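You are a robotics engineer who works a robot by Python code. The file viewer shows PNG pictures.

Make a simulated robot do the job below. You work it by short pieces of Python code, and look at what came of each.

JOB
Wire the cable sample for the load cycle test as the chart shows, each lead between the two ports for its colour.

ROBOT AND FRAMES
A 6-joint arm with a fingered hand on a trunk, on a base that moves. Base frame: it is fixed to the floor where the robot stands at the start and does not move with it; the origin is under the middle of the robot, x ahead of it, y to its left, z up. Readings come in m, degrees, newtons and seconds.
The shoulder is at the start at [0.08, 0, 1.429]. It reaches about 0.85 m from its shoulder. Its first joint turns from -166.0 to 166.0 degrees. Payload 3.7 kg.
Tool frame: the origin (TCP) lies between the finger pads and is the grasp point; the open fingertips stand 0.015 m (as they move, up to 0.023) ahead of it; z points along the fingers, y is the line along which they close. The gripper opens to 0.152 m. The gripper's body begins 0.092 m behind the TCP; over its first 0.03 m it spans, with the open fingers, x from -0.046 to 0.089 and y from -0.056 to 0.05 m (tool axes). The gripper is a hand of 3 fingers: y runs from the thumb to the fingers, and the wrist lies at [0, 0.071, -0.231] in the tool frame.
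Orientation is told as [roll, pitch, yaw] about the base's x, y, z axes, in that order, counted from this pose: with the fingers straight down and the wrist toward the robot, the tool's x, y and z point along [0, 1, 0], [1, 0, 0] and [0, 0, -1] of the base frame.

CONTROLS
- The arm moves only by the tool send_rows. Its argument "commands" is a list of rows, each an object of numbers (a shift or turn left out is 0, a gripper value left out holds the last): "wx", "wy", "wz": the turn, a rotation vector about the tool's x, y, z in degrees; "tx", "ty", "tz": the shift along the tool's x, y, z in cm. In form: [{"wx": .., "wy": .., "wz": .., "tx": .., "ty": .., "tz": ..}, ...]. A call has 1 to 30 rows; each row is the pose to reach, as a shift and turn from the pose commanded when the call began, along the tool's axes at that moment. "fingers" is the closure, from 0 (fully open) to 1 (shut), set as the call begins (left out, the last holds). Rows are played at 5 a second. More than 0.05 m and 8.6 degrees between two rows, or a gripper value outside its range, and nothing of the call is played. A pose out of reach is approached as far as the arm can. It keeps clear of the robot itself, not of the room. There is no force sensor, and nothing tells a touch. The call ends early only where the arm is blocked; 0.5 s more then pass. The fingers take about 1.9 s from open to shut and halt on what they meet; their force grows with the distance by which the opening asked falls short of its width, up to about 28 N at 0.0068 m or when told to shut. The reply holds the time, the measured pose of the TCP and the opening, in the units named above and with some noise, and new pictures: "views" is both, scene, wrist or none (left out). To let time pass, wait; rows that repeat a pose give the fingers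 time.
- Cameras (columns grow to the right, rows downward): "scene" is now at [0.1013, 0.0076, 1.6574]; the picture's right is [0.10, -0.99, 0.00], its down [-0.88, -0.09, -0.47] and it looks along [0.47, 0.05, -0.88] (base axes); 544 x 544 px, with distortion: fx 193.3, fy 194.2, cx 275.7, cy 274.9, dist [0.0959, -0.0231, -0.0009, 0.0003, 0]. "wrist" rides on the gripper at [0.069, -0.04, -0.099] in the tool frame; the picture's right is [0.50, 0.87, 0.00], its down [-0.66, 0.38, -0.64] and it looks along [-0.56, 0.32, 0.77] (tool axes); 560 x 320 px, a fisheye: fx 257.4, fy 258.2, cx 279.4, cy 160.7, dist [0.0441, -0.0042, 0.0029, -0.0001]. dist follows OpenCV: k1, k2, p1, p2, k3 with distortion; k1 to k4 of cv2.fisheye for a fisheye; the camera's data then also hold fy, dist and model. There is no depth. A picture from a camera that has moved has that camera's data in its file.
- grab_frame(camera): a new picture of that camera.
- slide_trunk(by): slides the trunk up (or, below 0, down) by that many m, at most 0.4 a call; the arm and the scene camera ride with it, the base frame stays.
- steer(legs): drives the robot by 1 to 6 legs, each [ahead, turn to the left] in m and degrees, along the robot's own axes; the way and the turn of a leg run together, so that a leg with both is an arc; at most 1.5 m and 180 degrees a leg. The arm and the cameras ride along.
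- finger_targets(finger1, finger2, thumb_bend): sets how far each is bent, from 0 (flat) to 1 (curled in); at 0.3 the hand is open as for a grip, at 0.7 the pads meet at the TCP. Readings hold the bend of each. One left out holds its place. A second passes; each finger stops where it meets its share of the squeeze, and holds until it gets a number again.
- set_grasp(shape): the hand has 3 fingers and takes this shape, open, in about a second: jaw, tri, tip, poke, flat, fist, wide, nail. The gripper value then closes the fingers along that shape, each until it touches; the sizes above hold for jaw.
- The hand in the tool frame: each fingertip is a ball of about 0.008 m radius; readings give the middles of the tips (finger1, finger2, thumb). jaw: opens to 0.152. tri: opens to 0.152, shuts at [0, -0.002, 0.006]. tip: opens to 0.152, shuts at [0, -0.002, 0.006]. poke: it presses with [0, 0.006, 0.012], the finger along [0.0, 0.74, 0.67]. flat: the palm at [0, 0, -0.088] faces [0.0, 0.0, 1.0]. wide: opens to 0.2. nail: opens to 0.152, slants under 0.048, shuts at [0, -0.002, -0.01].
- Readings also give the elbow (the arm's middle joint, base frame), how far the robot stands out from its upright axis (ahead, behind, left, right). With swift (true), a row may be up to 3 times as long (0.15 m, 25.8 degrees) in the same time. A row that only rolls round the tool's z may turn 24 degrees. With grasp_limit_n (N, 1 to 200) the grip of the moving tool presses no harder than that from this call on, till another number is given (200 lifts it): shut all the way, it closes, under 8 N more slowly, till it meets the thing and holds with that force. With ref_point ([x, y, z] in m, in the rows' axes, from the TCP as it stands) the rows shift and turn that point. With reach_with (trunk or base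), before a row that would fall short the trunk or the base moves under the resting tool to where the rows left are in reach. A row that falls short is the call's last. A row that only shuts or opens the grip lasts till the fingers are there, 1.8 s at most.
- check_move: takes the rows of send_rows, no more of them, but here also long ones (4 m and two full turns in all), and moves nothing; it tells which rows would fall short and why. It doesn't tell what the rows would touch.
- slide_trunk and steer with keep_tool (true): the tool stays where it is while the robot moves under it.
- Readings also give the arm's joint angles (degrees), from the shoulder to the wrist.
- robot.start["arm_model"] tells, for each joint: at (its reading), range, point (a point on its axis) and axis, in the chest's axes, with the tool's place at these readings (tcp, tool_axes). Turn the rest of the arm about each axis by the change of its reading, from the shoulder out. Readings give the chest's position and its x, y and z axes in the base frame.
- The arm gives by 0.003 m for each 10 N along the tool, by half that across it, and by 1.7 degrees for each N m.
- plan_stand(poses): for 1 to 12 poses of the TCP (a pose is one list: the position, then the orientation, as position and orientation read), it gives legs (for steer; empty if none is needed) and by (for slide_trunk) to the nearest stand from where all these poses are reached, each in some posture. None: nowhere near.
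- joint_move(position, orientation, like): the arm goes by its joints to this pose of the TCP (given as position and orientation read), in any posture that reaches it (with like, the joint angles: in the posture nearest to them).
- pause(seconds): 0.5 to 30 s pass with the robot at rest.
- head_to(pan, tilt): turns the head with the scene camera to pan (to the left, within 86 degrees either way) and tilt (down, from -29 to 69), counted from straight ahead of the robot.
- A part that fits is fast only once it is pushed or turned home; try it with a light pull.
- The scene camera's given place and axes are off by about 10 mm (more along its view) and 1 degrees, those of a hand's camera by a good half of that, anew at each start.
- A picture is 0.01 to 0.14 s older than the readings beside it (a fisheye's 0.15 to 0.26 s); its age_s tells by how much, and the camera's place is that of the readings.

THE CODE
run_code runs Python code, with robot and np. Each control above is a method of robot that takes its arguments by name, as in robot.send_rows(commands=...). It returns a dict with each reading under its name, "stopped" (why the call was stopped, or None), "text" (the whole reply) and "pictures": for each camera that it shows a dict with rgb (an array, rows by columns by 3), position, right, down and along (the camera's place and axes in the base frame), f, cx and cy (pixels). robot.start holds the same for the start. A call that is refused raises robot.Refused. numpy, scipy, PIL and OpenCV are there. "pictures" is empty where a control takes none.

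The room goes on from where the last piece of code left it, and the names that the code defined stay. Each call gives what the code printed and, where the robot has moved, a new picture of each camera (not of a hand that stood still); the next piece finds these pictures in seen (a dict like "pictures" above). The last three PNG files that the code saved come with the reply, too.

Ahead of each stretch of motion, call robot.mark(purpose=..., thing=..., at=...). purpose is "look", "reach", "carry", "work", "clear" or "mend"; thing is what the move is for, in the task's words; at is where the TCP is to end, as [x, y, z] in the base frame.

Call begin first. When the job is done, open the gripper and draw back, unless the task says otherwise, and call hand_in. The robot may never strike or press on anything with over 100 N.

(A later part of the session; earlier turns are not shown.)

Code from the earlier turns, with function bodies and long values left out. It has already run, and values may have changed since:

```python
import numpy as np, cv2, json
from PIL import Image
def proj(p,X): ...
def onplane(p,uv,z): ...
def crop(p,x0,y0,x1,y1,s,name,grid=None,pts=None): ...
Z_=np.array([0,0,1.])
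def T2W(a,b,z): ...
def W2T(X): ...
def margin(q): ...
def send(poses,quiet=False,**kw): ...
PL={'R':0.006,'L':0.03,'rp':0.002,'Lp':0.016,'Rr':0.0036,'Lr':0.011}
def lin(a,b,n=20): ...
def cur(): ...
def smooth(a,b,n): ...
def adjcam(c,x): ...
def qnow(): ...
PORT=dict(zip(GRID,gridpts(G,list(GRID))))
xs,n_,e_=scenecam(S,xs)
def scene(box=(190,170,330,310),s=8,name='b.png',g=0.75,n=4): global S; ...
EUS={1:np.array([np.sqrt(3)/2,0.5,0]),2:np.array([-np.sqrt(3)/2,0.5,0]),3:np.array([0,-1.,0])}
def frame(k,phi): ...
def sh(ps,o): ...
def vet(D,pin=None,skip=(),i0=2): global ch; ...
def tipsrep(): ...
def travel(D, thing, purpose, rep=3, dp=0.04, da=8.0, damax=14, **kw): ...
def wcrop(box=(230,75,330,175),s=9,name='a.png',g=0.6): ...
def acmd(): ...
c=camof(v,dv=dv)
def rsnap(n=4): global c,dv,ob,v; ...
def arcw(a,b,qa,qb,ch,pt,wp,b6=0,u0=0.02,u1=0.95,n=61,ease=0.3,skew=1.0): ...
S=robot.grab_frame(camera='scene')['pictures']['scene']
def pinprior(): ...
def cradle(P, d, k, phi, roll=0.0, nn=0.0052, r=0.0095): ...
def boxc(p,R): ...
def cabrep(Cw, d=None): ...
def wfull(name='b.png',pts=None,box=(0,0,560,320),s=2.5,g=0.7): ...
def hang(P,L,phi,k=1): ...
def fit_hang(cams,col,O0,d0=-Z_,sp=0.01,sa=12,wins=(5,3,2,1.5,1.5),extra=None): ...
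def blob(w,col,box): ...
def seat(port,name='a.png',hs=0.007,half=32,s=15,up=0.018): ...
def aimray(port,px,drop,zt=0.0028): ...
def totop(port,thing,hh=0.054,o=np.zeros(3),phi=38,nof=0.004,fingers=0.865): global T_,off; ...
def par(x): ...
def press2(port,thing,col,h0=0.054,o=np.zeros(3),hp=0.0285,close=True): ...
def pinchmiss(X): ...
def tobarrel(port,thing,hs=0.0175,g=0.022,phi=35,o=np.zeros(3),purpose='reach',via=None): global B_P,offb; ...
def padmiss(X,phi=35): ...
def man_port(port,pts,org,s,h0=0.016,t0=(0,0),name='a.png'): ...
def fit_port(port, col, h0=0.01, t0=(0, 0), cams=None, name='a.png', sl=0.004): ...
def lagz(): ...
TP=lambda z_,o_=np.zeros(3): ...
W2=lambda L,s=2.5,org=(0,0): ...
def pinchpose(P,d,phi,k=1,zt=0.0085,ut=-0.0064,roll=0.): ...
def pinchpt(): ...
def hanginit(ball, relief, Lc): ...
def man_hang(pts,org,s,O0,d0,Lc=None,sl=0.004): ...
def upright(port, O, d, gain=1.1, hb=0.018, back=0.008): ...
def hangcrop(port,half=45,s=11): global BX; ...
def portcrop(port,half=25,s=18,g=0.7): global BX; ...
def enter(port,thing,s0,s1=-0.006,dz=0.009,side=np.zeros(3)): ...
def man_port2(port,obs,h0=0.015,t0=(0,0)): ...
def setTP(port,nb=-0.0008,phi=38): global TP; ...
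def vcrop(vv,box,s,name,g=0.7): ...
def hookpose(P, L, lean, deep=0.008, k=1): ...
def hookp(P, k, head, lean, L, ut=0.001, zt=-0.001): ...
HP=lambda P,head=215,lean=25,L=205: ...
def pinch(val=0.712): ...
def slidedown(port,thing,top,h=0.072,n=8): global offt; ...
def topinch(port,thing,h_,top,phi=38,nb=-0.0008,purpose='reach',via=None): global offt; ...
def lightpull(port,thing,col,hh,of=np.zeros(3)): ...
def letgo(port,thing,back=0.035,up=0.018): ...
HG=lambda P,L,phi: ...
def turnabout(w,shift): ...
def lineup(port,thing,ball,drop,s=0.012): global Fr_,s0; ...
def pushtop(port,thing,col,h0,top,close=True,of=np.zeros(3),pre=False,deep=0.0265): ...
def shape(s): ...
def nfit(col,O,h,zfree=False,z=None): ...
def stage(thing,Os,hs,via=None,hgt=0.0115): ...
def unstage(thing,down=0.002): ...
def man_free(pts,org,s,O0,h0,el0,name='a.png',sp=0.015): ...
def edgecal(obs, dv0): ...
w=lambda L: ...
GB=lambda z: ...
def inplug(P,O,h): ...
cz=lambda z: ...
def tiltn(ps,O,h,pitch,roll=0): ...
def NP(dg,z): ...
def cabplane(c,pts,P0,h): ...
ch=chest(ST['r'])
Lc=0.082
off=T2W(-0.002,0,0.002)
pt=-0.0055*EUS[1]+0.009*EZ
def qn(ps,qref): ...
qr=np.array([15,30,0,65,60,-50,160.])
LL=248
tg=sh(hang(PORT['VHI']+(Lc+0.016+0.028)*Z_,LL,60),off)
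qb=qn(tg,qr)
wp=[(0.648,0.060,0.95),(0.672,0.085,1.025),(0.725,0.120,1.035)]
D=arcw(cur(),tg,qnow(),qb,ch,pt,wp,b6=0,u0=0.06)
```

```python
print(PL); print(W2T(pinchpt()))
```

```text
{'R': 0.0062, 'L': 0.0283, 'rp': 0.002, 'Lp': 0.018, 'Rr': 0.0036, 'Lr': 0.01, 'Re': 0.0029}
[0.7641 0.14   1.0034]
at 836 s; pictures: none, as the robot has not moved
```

```python
O0=T2W(0.745,0.135,0.924); d0=T2W(-0.2,-0.05,-1.); d0/=np.linalg.norm(d0)
pts={'side':[(260,425),(400,345),(590,238),(620,522),(690,470),(745,432)],'front':[(650,222),(700,243),(735,285),(760,340),(763,390)],'pin':[(745,262),(810,220),(780,318),(850,270)],'apex':[(868,222)]}
O,d=man_hang(pts,(320,65),12,O0,d0,Lc=0.082)
Sc=adjcam(S,xs); print(proj(Sc,np.array([O+0.018*d,O,O-0.028*d,pinchpt()])).round(1))
o=crop(S,268,185,305,235,22,None,10,pts=proj(Sc,np.array([O+0.018*d,O,O-0.028*d,pinchpt(),PORT['VHI']]))); Image.fromarray(o).save('b.png')
```

```text
manfit [ 7.8  8.6  3.5 -1.4 27.3] sd [0.4 2.  1.4 0.7 2.1] rms 0.47
O [0.7478 0.1463 0.9275] from pinch [-0.0163  0.0063 -0.0759] 0.0779 tilt [-11.7  12.2]
[[282.7 215.3]
 [283.9 211.7]
 [285.8 205.8]
 [286.9 193.9]]
at 836 s; pictures: a.png, b.png
```

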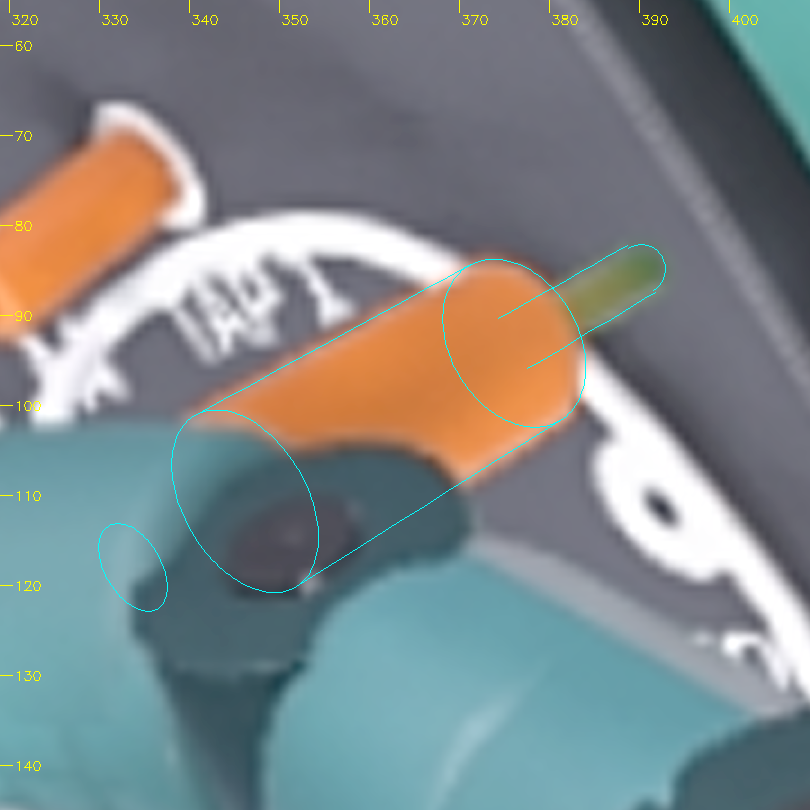

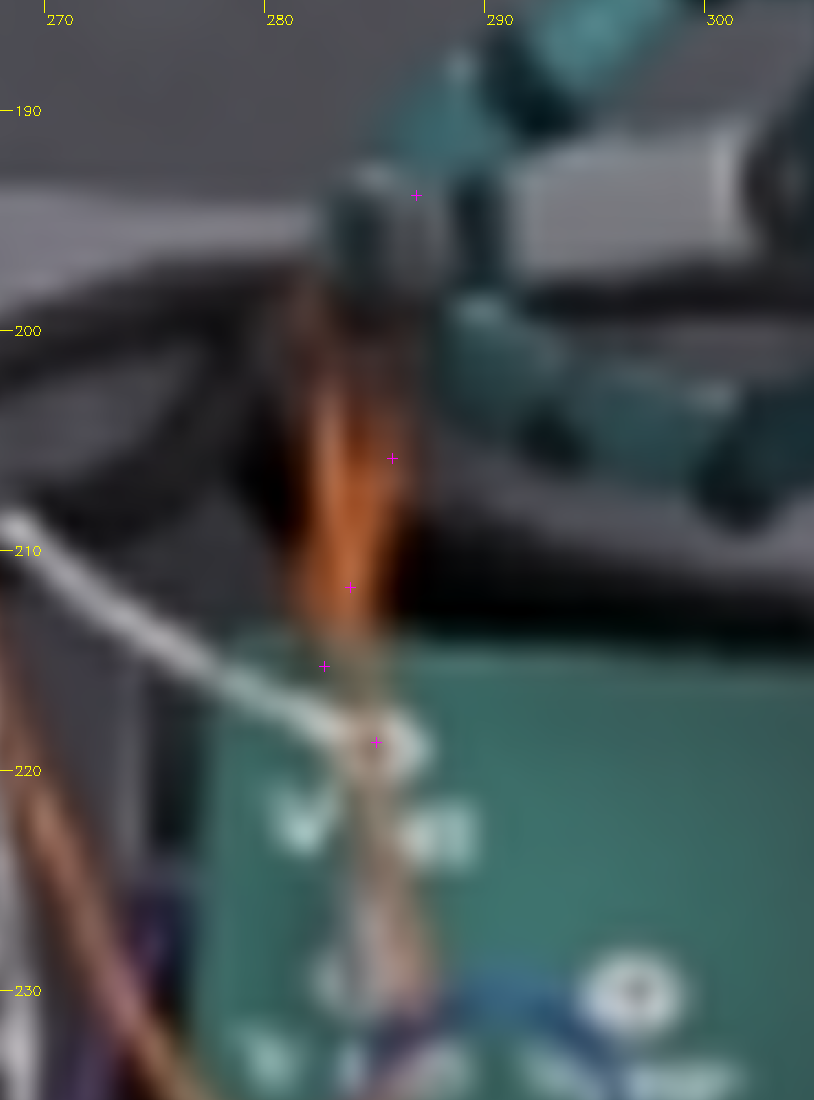

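```python
tg=upright('VHI',O,d,gain=1.3,hb=0.020,back=0.008); D=lin(cur(),tg,20); m_,c_=vet(D); print(W2T(tg[0]-cur()[0]),qn(tg,qnow()).round())
if m_>3:
    robot.mark(purpose='carry',thing='the second orange plug to V HI',at=tg[0].tolist()); send(smooth(cur(),tg,7)+[tg]*6); tipsrep(); rsnap(4); hangcrop('VHI'); wfull('b.png')
```

```text
q end [ 17.  40.   0.  62.  78. -51. 133.] margin 22.2 min|q6| 51.0 {'table': (127, 2, 19), 'box': (74, 2, 18), 'chart': (130, 12, 9), 'plugs': (65, 2, 2)}
[-0.0015  0.0013 -0.0155] [ 17.  40.   0.  62.  78. -51. 133.]
t 838.8 stopped None tcp [0.7559 0.1348 0.9865] err mm [-3.5  0.6  1.5] rot [0.1 0.1 0.3] q [17.2, 39.5, 0.0, 62.2, 78.3, -52.0, 133.4] w 0.0149 bend [0.62, 0.69, 0.7] chz 1.2983
tips [[20.9, 12.2, 6.0], [-9.2, 4.4, 6.3], [-0.5, -9.6, 7.2]] gap 16.5
rings {'B4': 9, 'TAP2': 11, 'PROBE': 9, 'TEMP': 36, 'A4': 7, 'TAP1': 8, 'VHI': 36} dv [ 3.7 -2.9 -0. ] [0.17 0.04 0.22] med 0.13 actual-cmd [-0.9 -3.6  2.3]
(np.int64(325), np.int64(58))
at 839 s; pictures: scene, wrist, a.png, b.png
```

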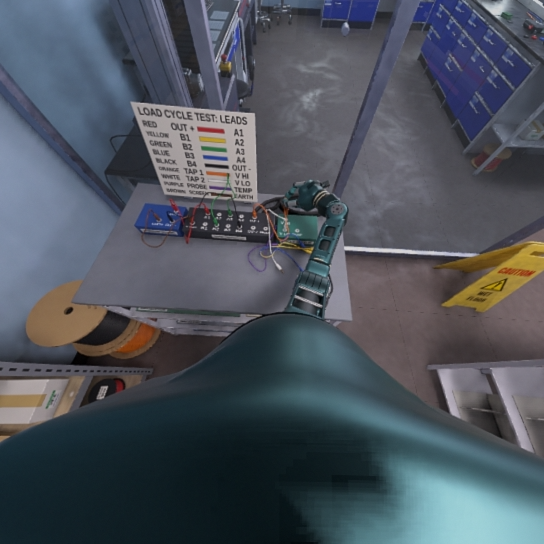

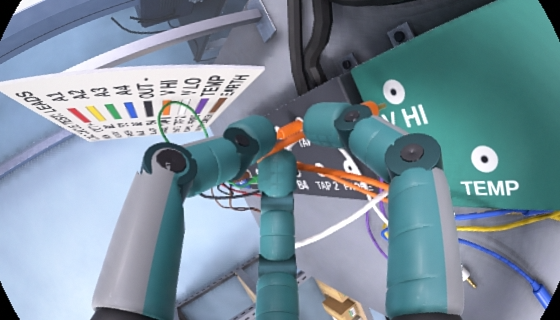

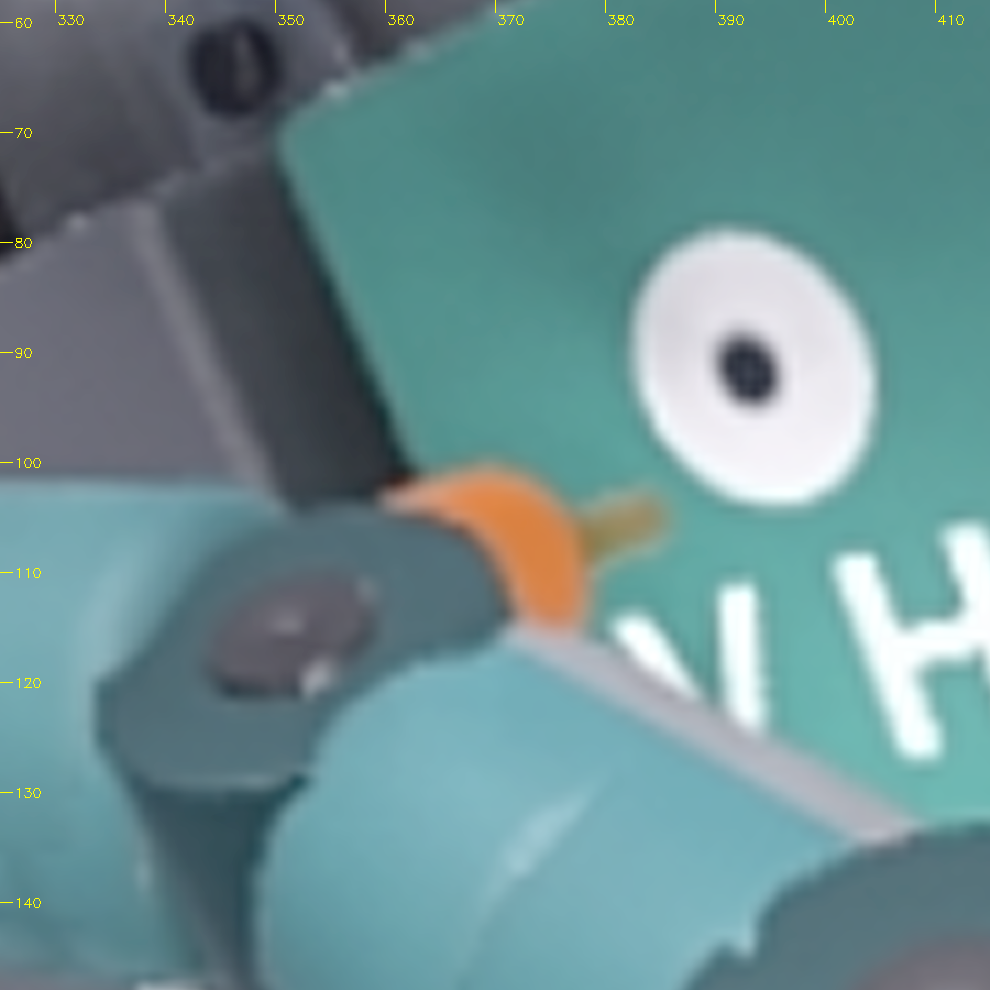

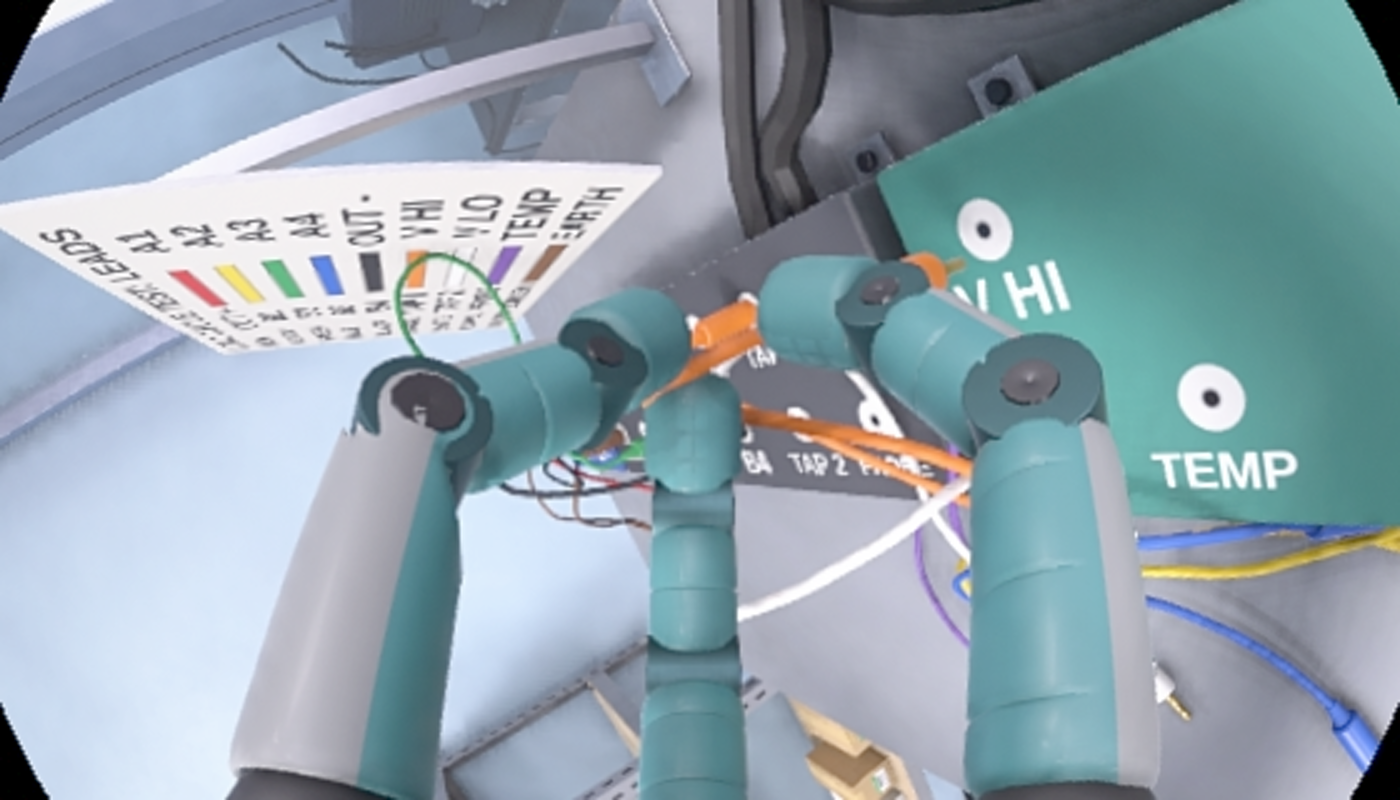

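```python
pts={'side':[(385,490),(440,476)],'front':[(490,466),(540,485),(572,520),(588,570),(585,620)],'pin':[(585,520),(635,497),(600,560),(650,540)],'apex':[(668,515)]}
O,d=man_hang(pts,(325,58),11,T2W(0.757,0.14,0.91),-Z_,Lc=0.078)
scene((268,185,305,235),22,'b.png',0.8,8); Sc=adjcam(S,xs); o=crop(S,268,185,305,235,22,None,10,pts=proj(Sc,np.array([O+0.018*d,O,O-0.028*d,pinchpt(),PORT['VHI']]))); Image.fromarray(o).save('b.png')
```

```text
manfit [ -0.6  -1.9  -4.6 -12.3   8.8] sd [0.9 2.6 3.3 1.2 2.1] rms 0.53
O [0.7574 0.138  0.9054] from pinch [-0.0051 -0.0022 -0.0805] 0.0807 tilt [-7.  5.]
at 839 s; pictures: a.png, b.png
```

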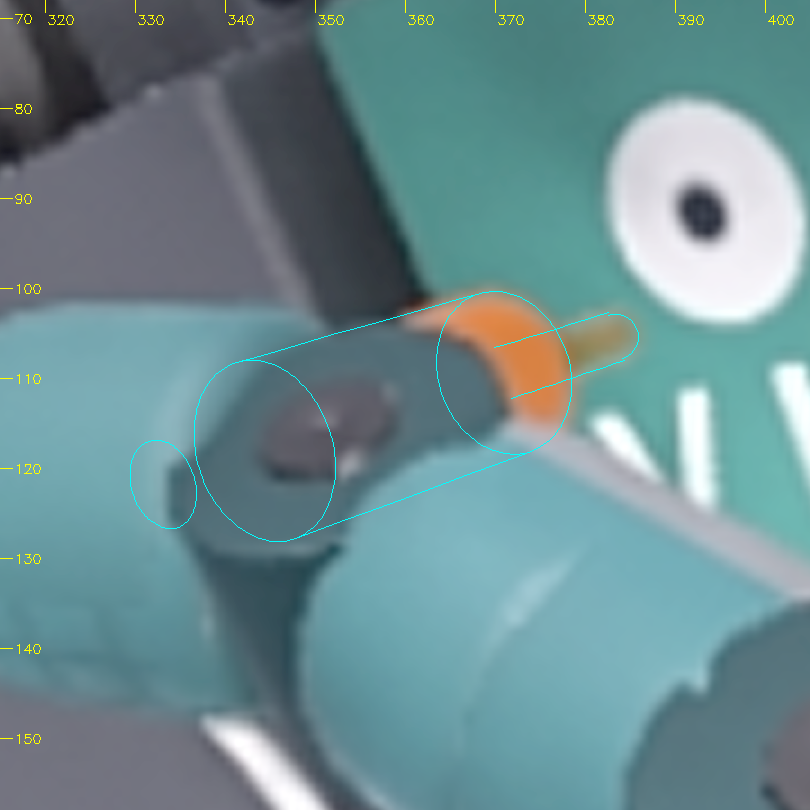

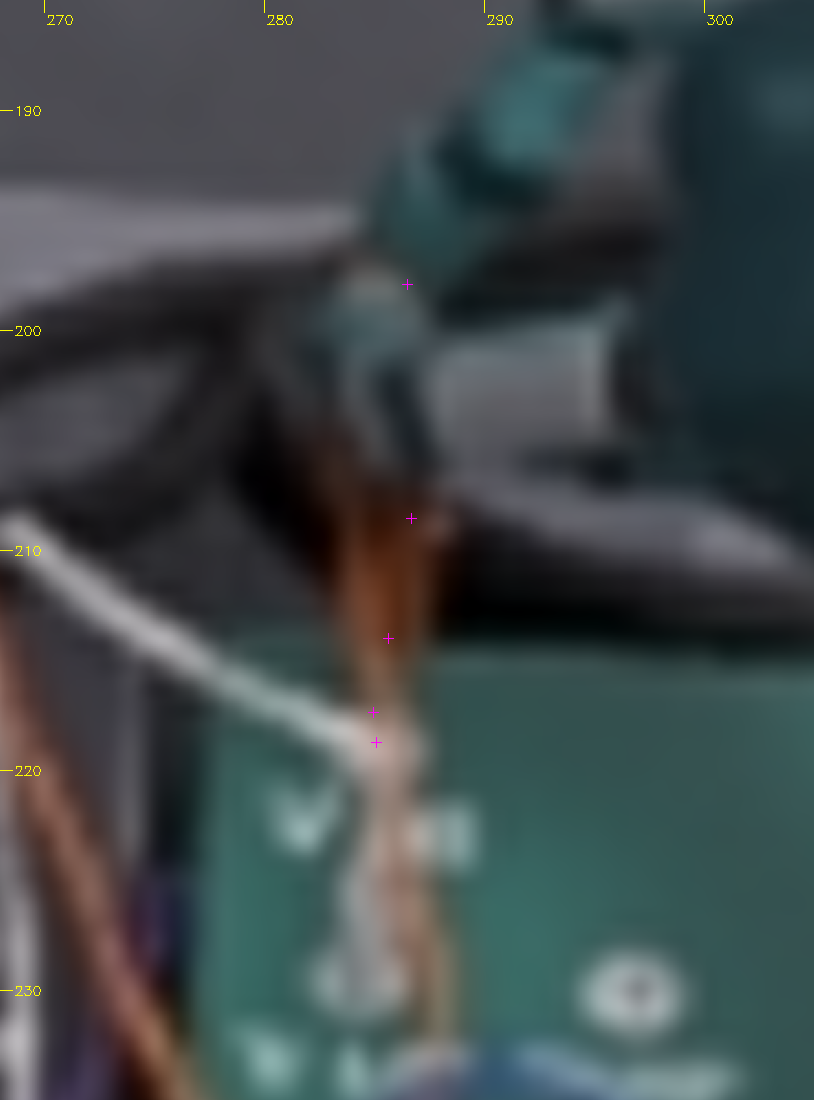

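```python
ball=proj(c,O+0.0162*d)[0]; drop=pinchpt()[2]-(O+0.0162*d)[2]+0.001; print(ball,drop)
lineup('VHI','the second orange plug',ball,drop,s=0.011)
```

```text
[383.3918 105.3752] 0.09748816601530164
ball rel port [-6.2  3.9 12.6] off the line [ 6.7 -6.7 -6.4] ray [-0.11  0.63 -0.77] s0 4.4
t 841.3 stopped None tcp [0.7629 0.1244 0.9848] err mm [-3.9  1.   1.1] rot [0.1 0.1 0.3] q [18.0, 41.9, 0.0, 57.3, 80.5, -52.3, 130.1] w 0.0149 bend [0.62, 0.69, 0.7] chz 1.2983
rings {'B4': 8, 'PROBE': 12, 'TEMP': 36, 'TAP1': 8, 'VHI': 30} dv [ 2.9 -3.2  0.2] [0.22 0.02 0.29] med 0.12 actual-cmd [-0.5 -2.8  2.2]
(356, 83) port px [386.4 104.4]
at 841 s; pictures: scene, wrist, a.png
```

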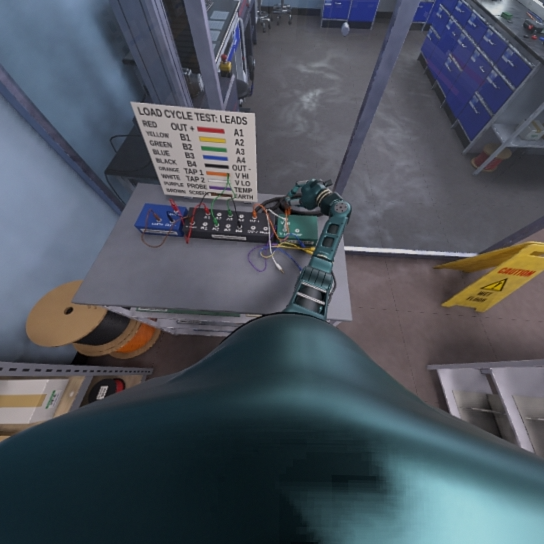

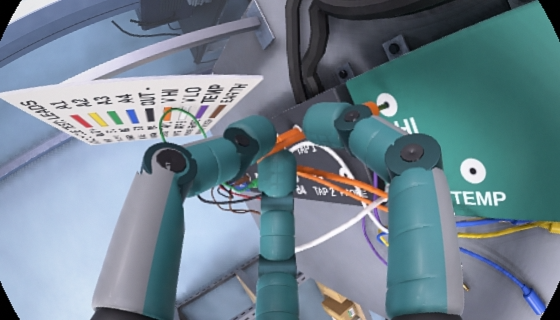

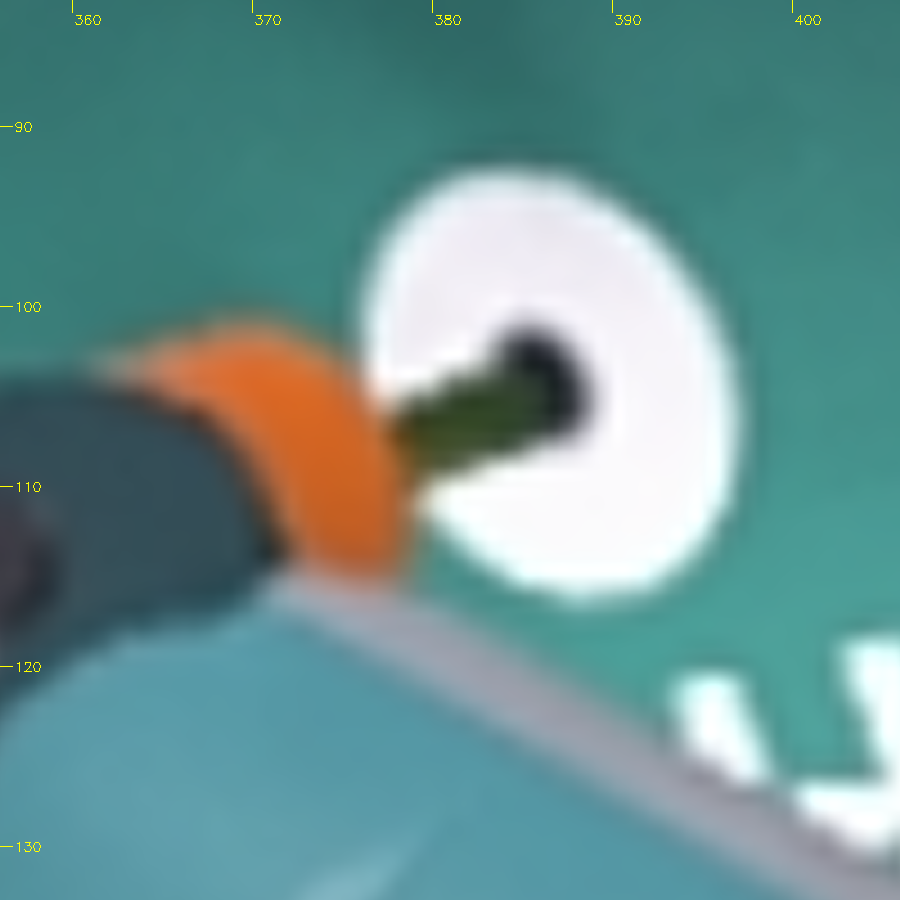

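```python
Fr_,s0=aimray('VHI',(384.1,105.5),drop); enter('VHI','the second orange plug',s0,s1=-0.005,dz=0.007,side=T2W(-0.002,0.,0.))
```

```text
ball rel port [ 1.3 -6.4 11.2] off the line [-0.1 -0.2 -0.2] ray [-0.11  0.62 -0.77] s0 10.6
t 844.0 stopped None tcp [0.7584 0.1319 0.9692] err mm [-4.7 -0.1  3.5] rot [ 0.  -0.1  0.3] q [17.4, 40.2, 0.0, 56.7, 82.1, -51.3, 127.3] w 0.0147 bend [0.62, 0.69, 0.7] chz 1.2983
rings {'TAP2': 5, 'PROBE': 10, 'TEMP': 36, 'TAP1': 13, 'VHI': 26} dv [ 1.8 -2.7  0.4] [0.15 0.02 0.37] med 0.1 actual-cmd [-1.8 -3.8  3. ]
(332, 67) port px [378.8 103.5]
at 844 s; pictures: scene, wrist, a.png
```

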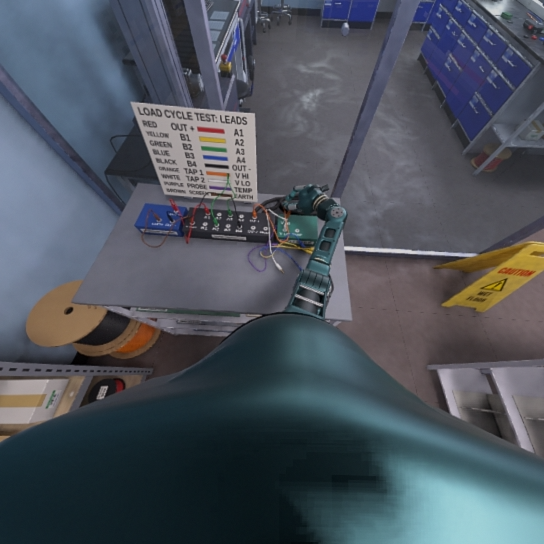

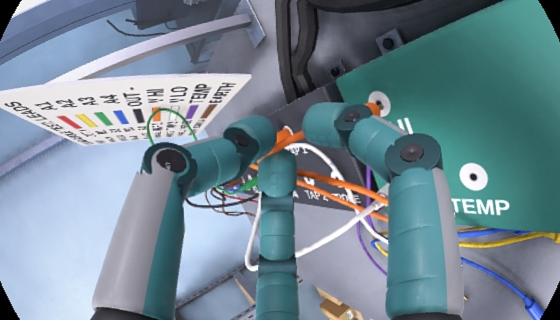

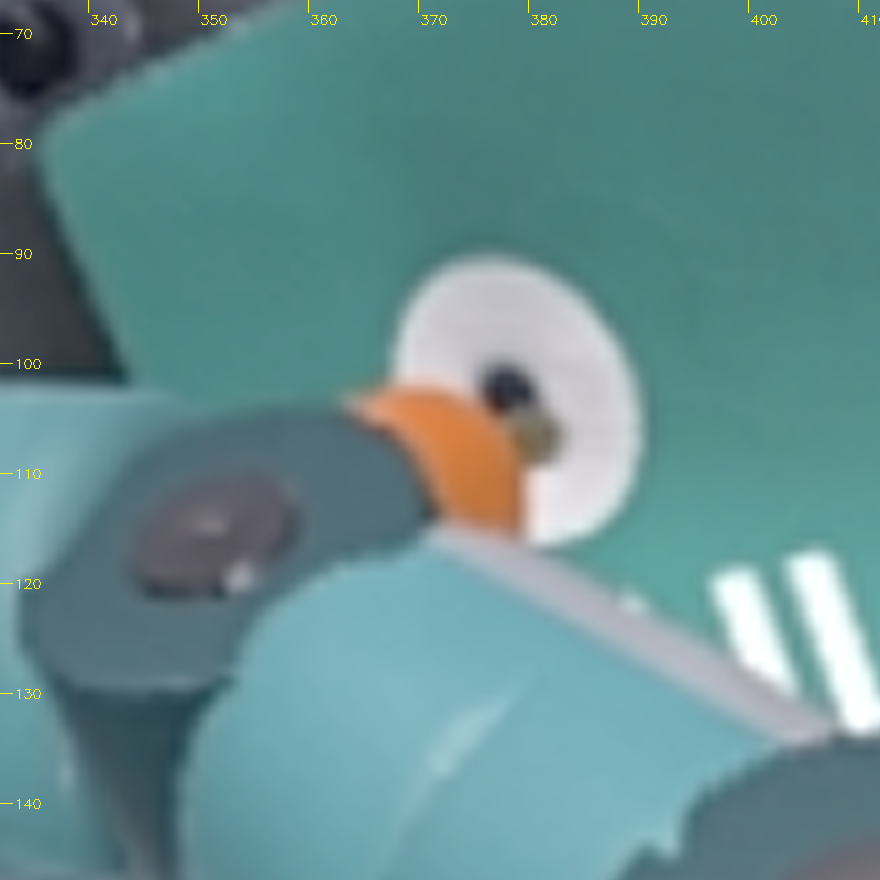

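```python
X=onplane(c,np.array([(380.3,106.6)]),PORT['VHI'][2]+0.0028)[0]; e=PORT['VHI']-X; e[2]=0; print(W2T(e)*1000,W2T(pinchpt()-PORT['VHI'])*1000)
p0,R0_=cur(); a1=(p0+0.006*Z_,R0_); a2=(p0+0.009*Z_+e,R0_)
robot.mark(purpose='mend',thing='the second orange plug into V HI',at=a2[0].tolist()); send([(p0+0.003*Z_,R0_),a1,(a2[0]-0.5*e,R0_)]+[a2]*5); rsnap(4); portcrop('VHI',g=1.0); print(W2T(pinchpt()-PORT['VHI'])*1000)
```

```text
[2.0596 2.5661 0.    ] [ 4.28   -0.7446 94.3626]
t 845.7 stopped None tcp [0.7618 0.1338 0.9771] err mm [-3.3 -0.7  2.4] rot [0.1 0.  0.4] q [17.0, 40.6, 0.0, 58.0, 80.7, -51.2, 129.5] w 0.0147 bend [0.62, 0.69, 0.7] chz 1.2983
rings {'TAP2': 4, 'PROBE': 13, 'TEMP': 36, 'TAP1': 12, 'VHI': 30} dv [ 2.7 -3.8  0. ] [0.17 0.04 0.25] med 0.15 actual-cmd [-1.2 -3.9  2.7]
(358, 81) port px [389.2 102.2]
[  6.9688   1.658  102.9855]
at 846 s; pictures: scene, wrist, a.png
```

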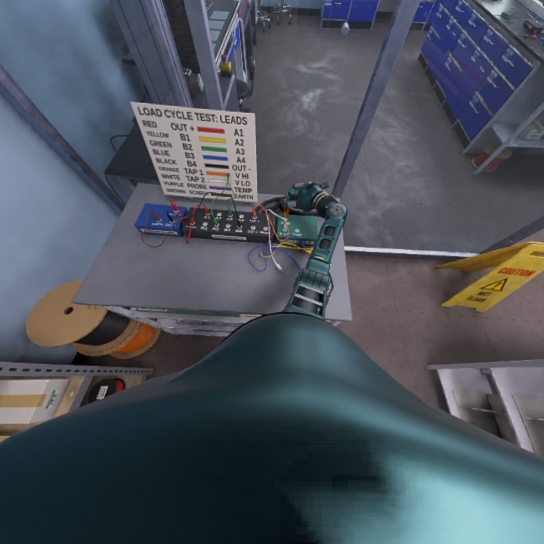

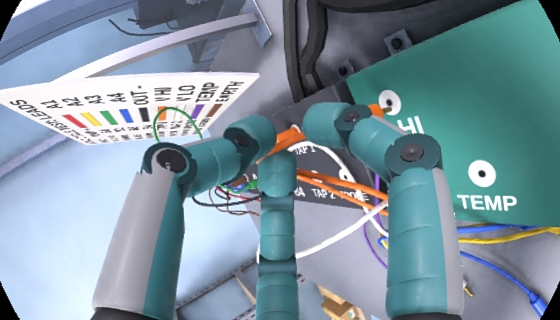

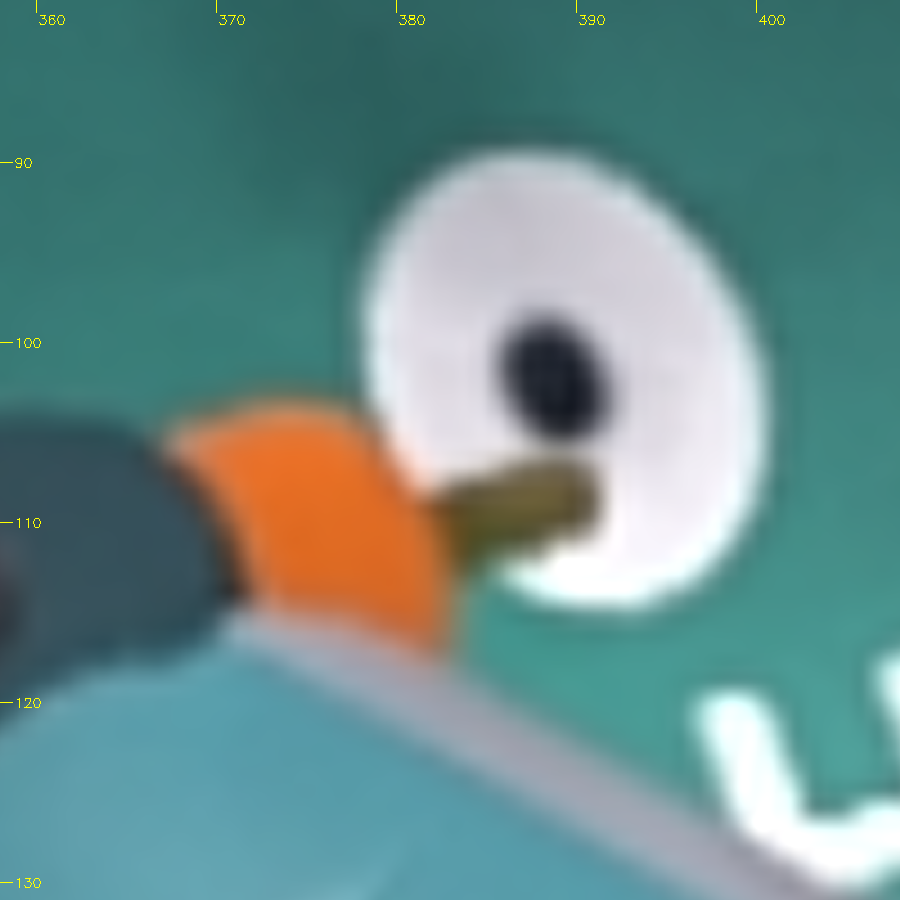

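```python
for z_ in (0.0028,0.006,0.009,0.012):
    X=onplane(c,np.array([(389.0,108.9)]),PORT['VHI'][2]+z_)[0]; print(z_,(W2T(X-PORT['VHI'])*1000).round(1),round(np.linalg.norm(X-pinchpt())*1000,1))
pts={'side':[(175,432),(230,412)],'front':[(290,402),(360,425),(415,490),(445,570),(450,630)],'pin':[(440,493),(530,462),(470,570),(560,545)],'apex':[(602,490)]}
O,d=man_hang(pts,(358,81),18,PORT['VHI']+0.024*Z_,-Z_,Lc=0.079,sl=0.01)
rsnap(3); portcrop('VHI',g=1.0); Image.open('a.png').save('b.png')
```

```text
0.0028 [-4.3  0.2  2.8] 100.8
0.006 [-3.7 -2.3  6. ] 97.7
0.009 [-3.2 -4.7  9. ] 94.7
0.012 [-2.7 -7.  12. ] 91.9
manfit [ -2.   -0.9  -3.3 -15.8   2.6] sd [1.4 4.2 5.3 1.7 2.4] rms 0.34
O [0.7597 0.1368 0.8938] from pinch [-0.0083 -0.0034 -0.0822] 0.0827 tilt [-9.   1.4]
rings {'TAP2': 4, 'PROBE': 13, 'TEMP': 36, 'TAP1': 12, 'VHI': 30} dv [ 2.7 -3.8  0. ] [0.18 0.04 0.25] med 0.14 actual-cmd [-1.2 -3.9  2.6]
(358, 81) port px [389.2 102.2]
at 846 s; pictures: a.png, b.png
```

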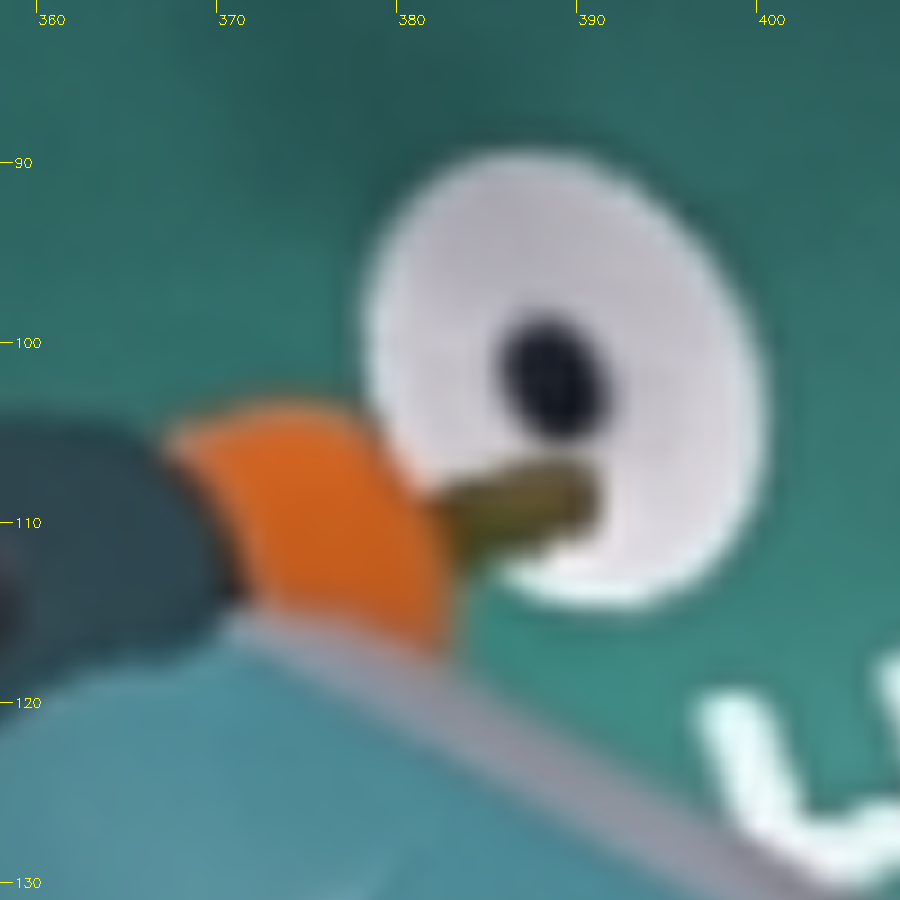

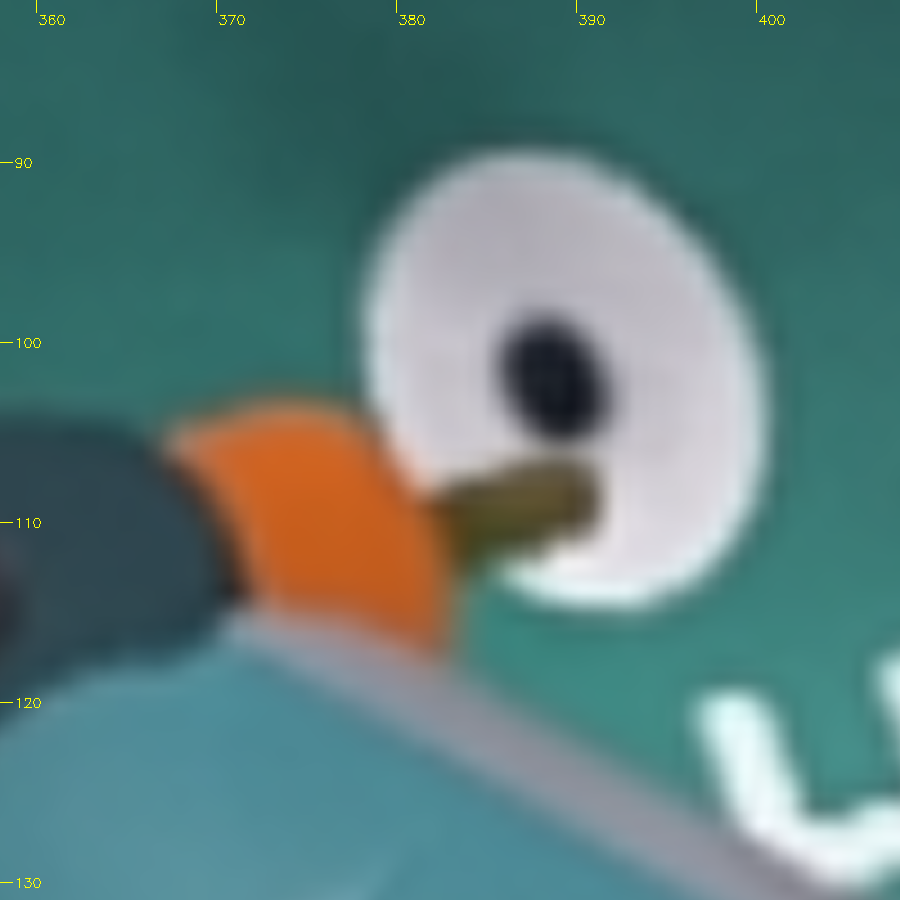

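```python
drop=0.0935; lineup('VHI','the second orange plug',(389.0,108.9),drop,s=0.0065)
```

```text
ball rel port [-3.6 -2.8  6.7] off the line [ 4.2  0.2 -0.5] ray [-0.13  0.61 -0.78] s0 4.3
t 848.2 stopped None tcp [0.7655 0.1326 0.9773] err mm [-4.2 -0.7  1.4] rot [0.1 0.  0.4] q [17.0, 41.5, 0.0, 56.4, 81.2, -51.1, 128.7] w 0.0147 bend [0.62, 0.69, 0.7] chz 1.2983
rings {'B4': 5, 'PROBE': 14, 'TEMP': 36, 'TAP1': 10, 'VHI': 30} dv [ 3.  -3.5 -0.8] [0.16 0.01 0.26] med 0.11 actual-cmd [-1.9 -4.   2.6]
(360, 85) port px [390.5 106.9]
at 848 s; pictures: scene, wrist, a.png
```

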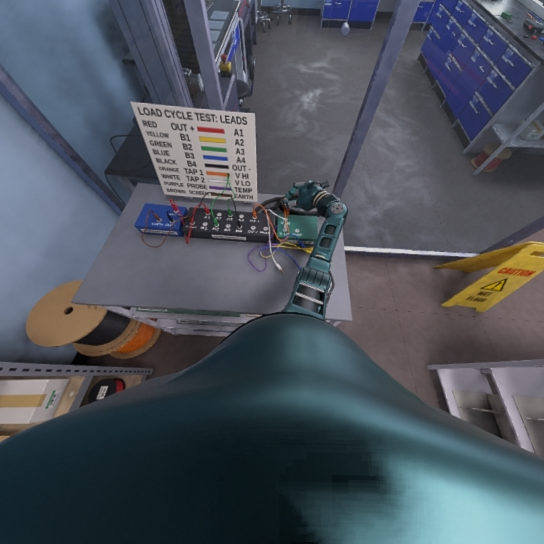

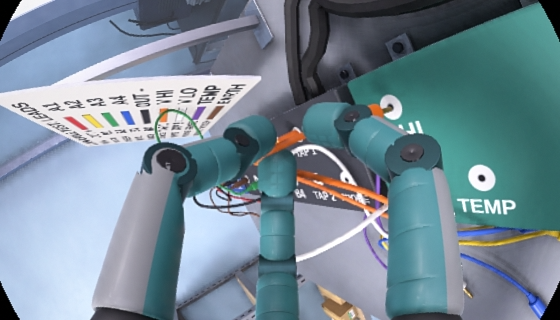

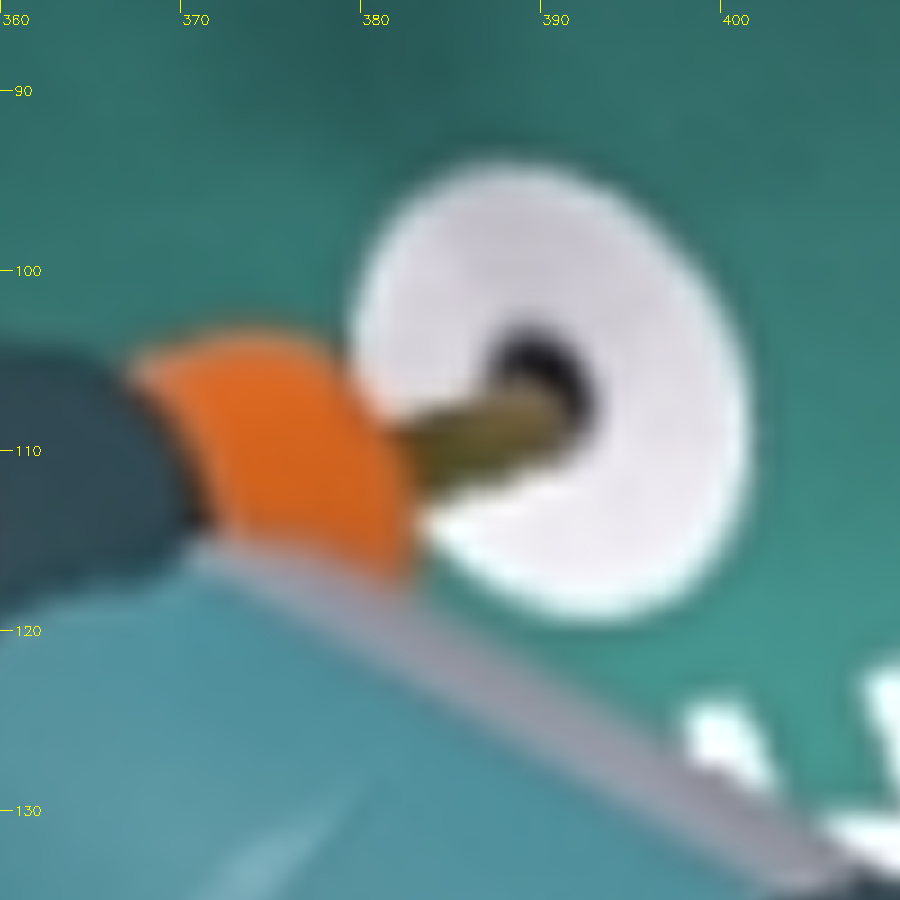

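```python
Fr_,s0=aimray('VHI',(389.0,108.7),drop); enter('VHI','the second orange plug',s0,s1=-0.007,dz=0.005)
```

```text
ball rel port [ 0.3 -4.1  7.8] off the line [0.6 0.2 0. ] ray [-0.13  0.61 -0.78] s0 6.5
t 850.7 stopped None tcp [0.7656 0.1404 0.9645] err mm [-3.  -0.5  2.9] rot [ 0.1 -0.1  0.3] q [16.2, 41.0, 0.0, 54.4, 83.1, -50.0, 125.6] w 0.0146 bend [0.62, 0.69, 0.7] chz 1.2983
rings {'TAP2': 12, 'PROBE': 13, 'TEMP': 36, 'TAP1': 19, 'VHI': 23} dv [ 2.5 -2.8  0.7] [ 0.11 -0.    0.21] med 0.14 actual-cmd [-1.7 -3.7  3.1]
(342, 74) port px [388.1 110.2]
at 851 s; pictures: scene, wrist, a.png
```

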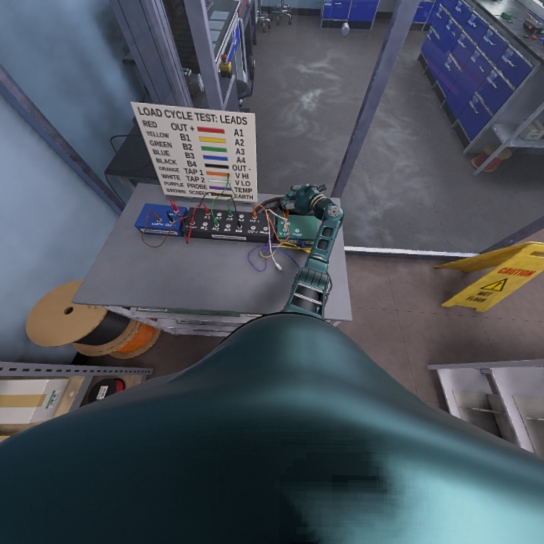

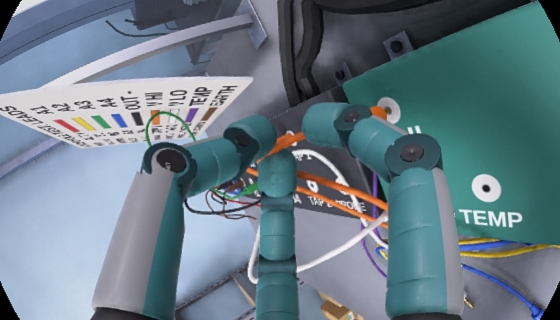

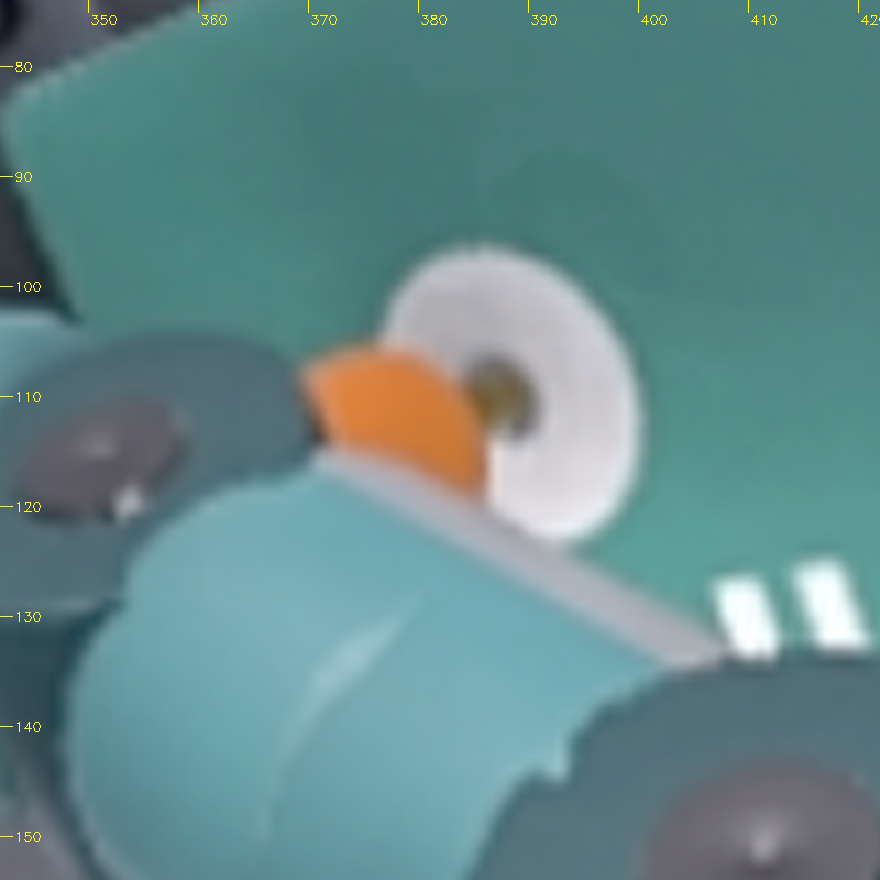

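```python
pts={'side':[(303,368),(340,353)],'front':[(380,345),(430,358),(465,395),(485,440),(488,485)],'pin':[(465,380),(490,428)]}
O,d=man_port('VHI',pts,(342,74),11,h0=0.014,t0=(5,0)); print(W2T(pinchpt()-PORT['VHI'])*1000, np.linalg.norm(pinchpt()-O))
```

```text
manfit [14.2  3.6 -7.6  0.3 -0.1] sd [4.2 1.2 8.4 0.2 0.4] rms 0.3
[ 9.9448  8.252  90.3023] 0.07743815874981318
at 851 s; pictures: a.png
```

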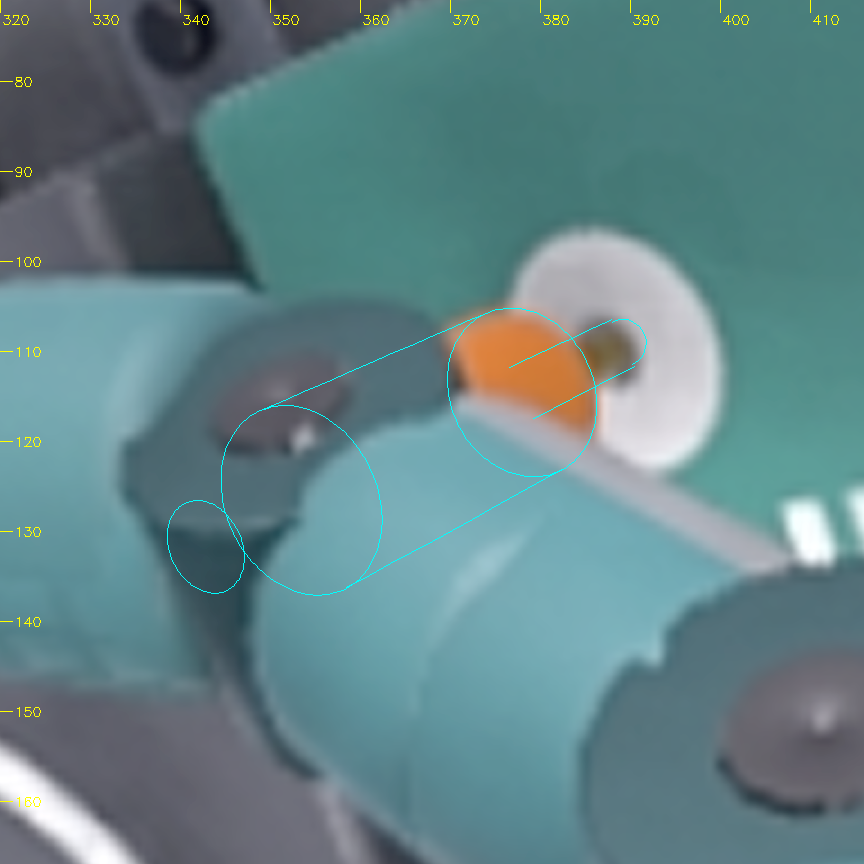

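```python
p0,R0_=cur(); a1=(p0+T2W(-0.004,-0.003,-0.0015),R0_); robot.mark(purpose='carry',thing='the second orange plug into V HI',at=a1[0].tolist()); send(smooth(cur(),a1,3),quiet=True)
LL=248; slidedown('VHI','the second orange plug',T2W(0.001,0.,0.),h=0.072); wfull('b.png')
```

```text
q end [ 14.  49.   0.  50.  52. -55. 157.] margin 15.0 min|q6| 50.0 {'table': (98, 0, 9), 'box': (45, 0, 9), 'chart': (124, 12, 2), 'plugs': (44, 1, 9)}
t 854.2 stopped None tcp [0.7561 0.1314 0.949 ] err mm [-3.4 -0.3  1.9] rot [ 0.1 -0.2  0.3] q [14.2, 48.4, 0.0, 51.2, 52.5, -55.6, 157.1] w 0.0205 bend [0.65, 0.65, 0.65] chz 1.2983
rings {'B3': 5, 'TAP2': 19, 'PROBE': 18, 'VLO': 10, 'TEMP': 36, 'TAP1': 8, 'VHI': 30} dv [ 2.8 -3.2 -0. ] [0.17 0.08 0.27] med 0.12 actual-cmd [-0.2 -3.6  3.3]
(281, 36) port px [331.4  74.1]
at 854 s; pictures: scene, wrist, a.png, b.png
```

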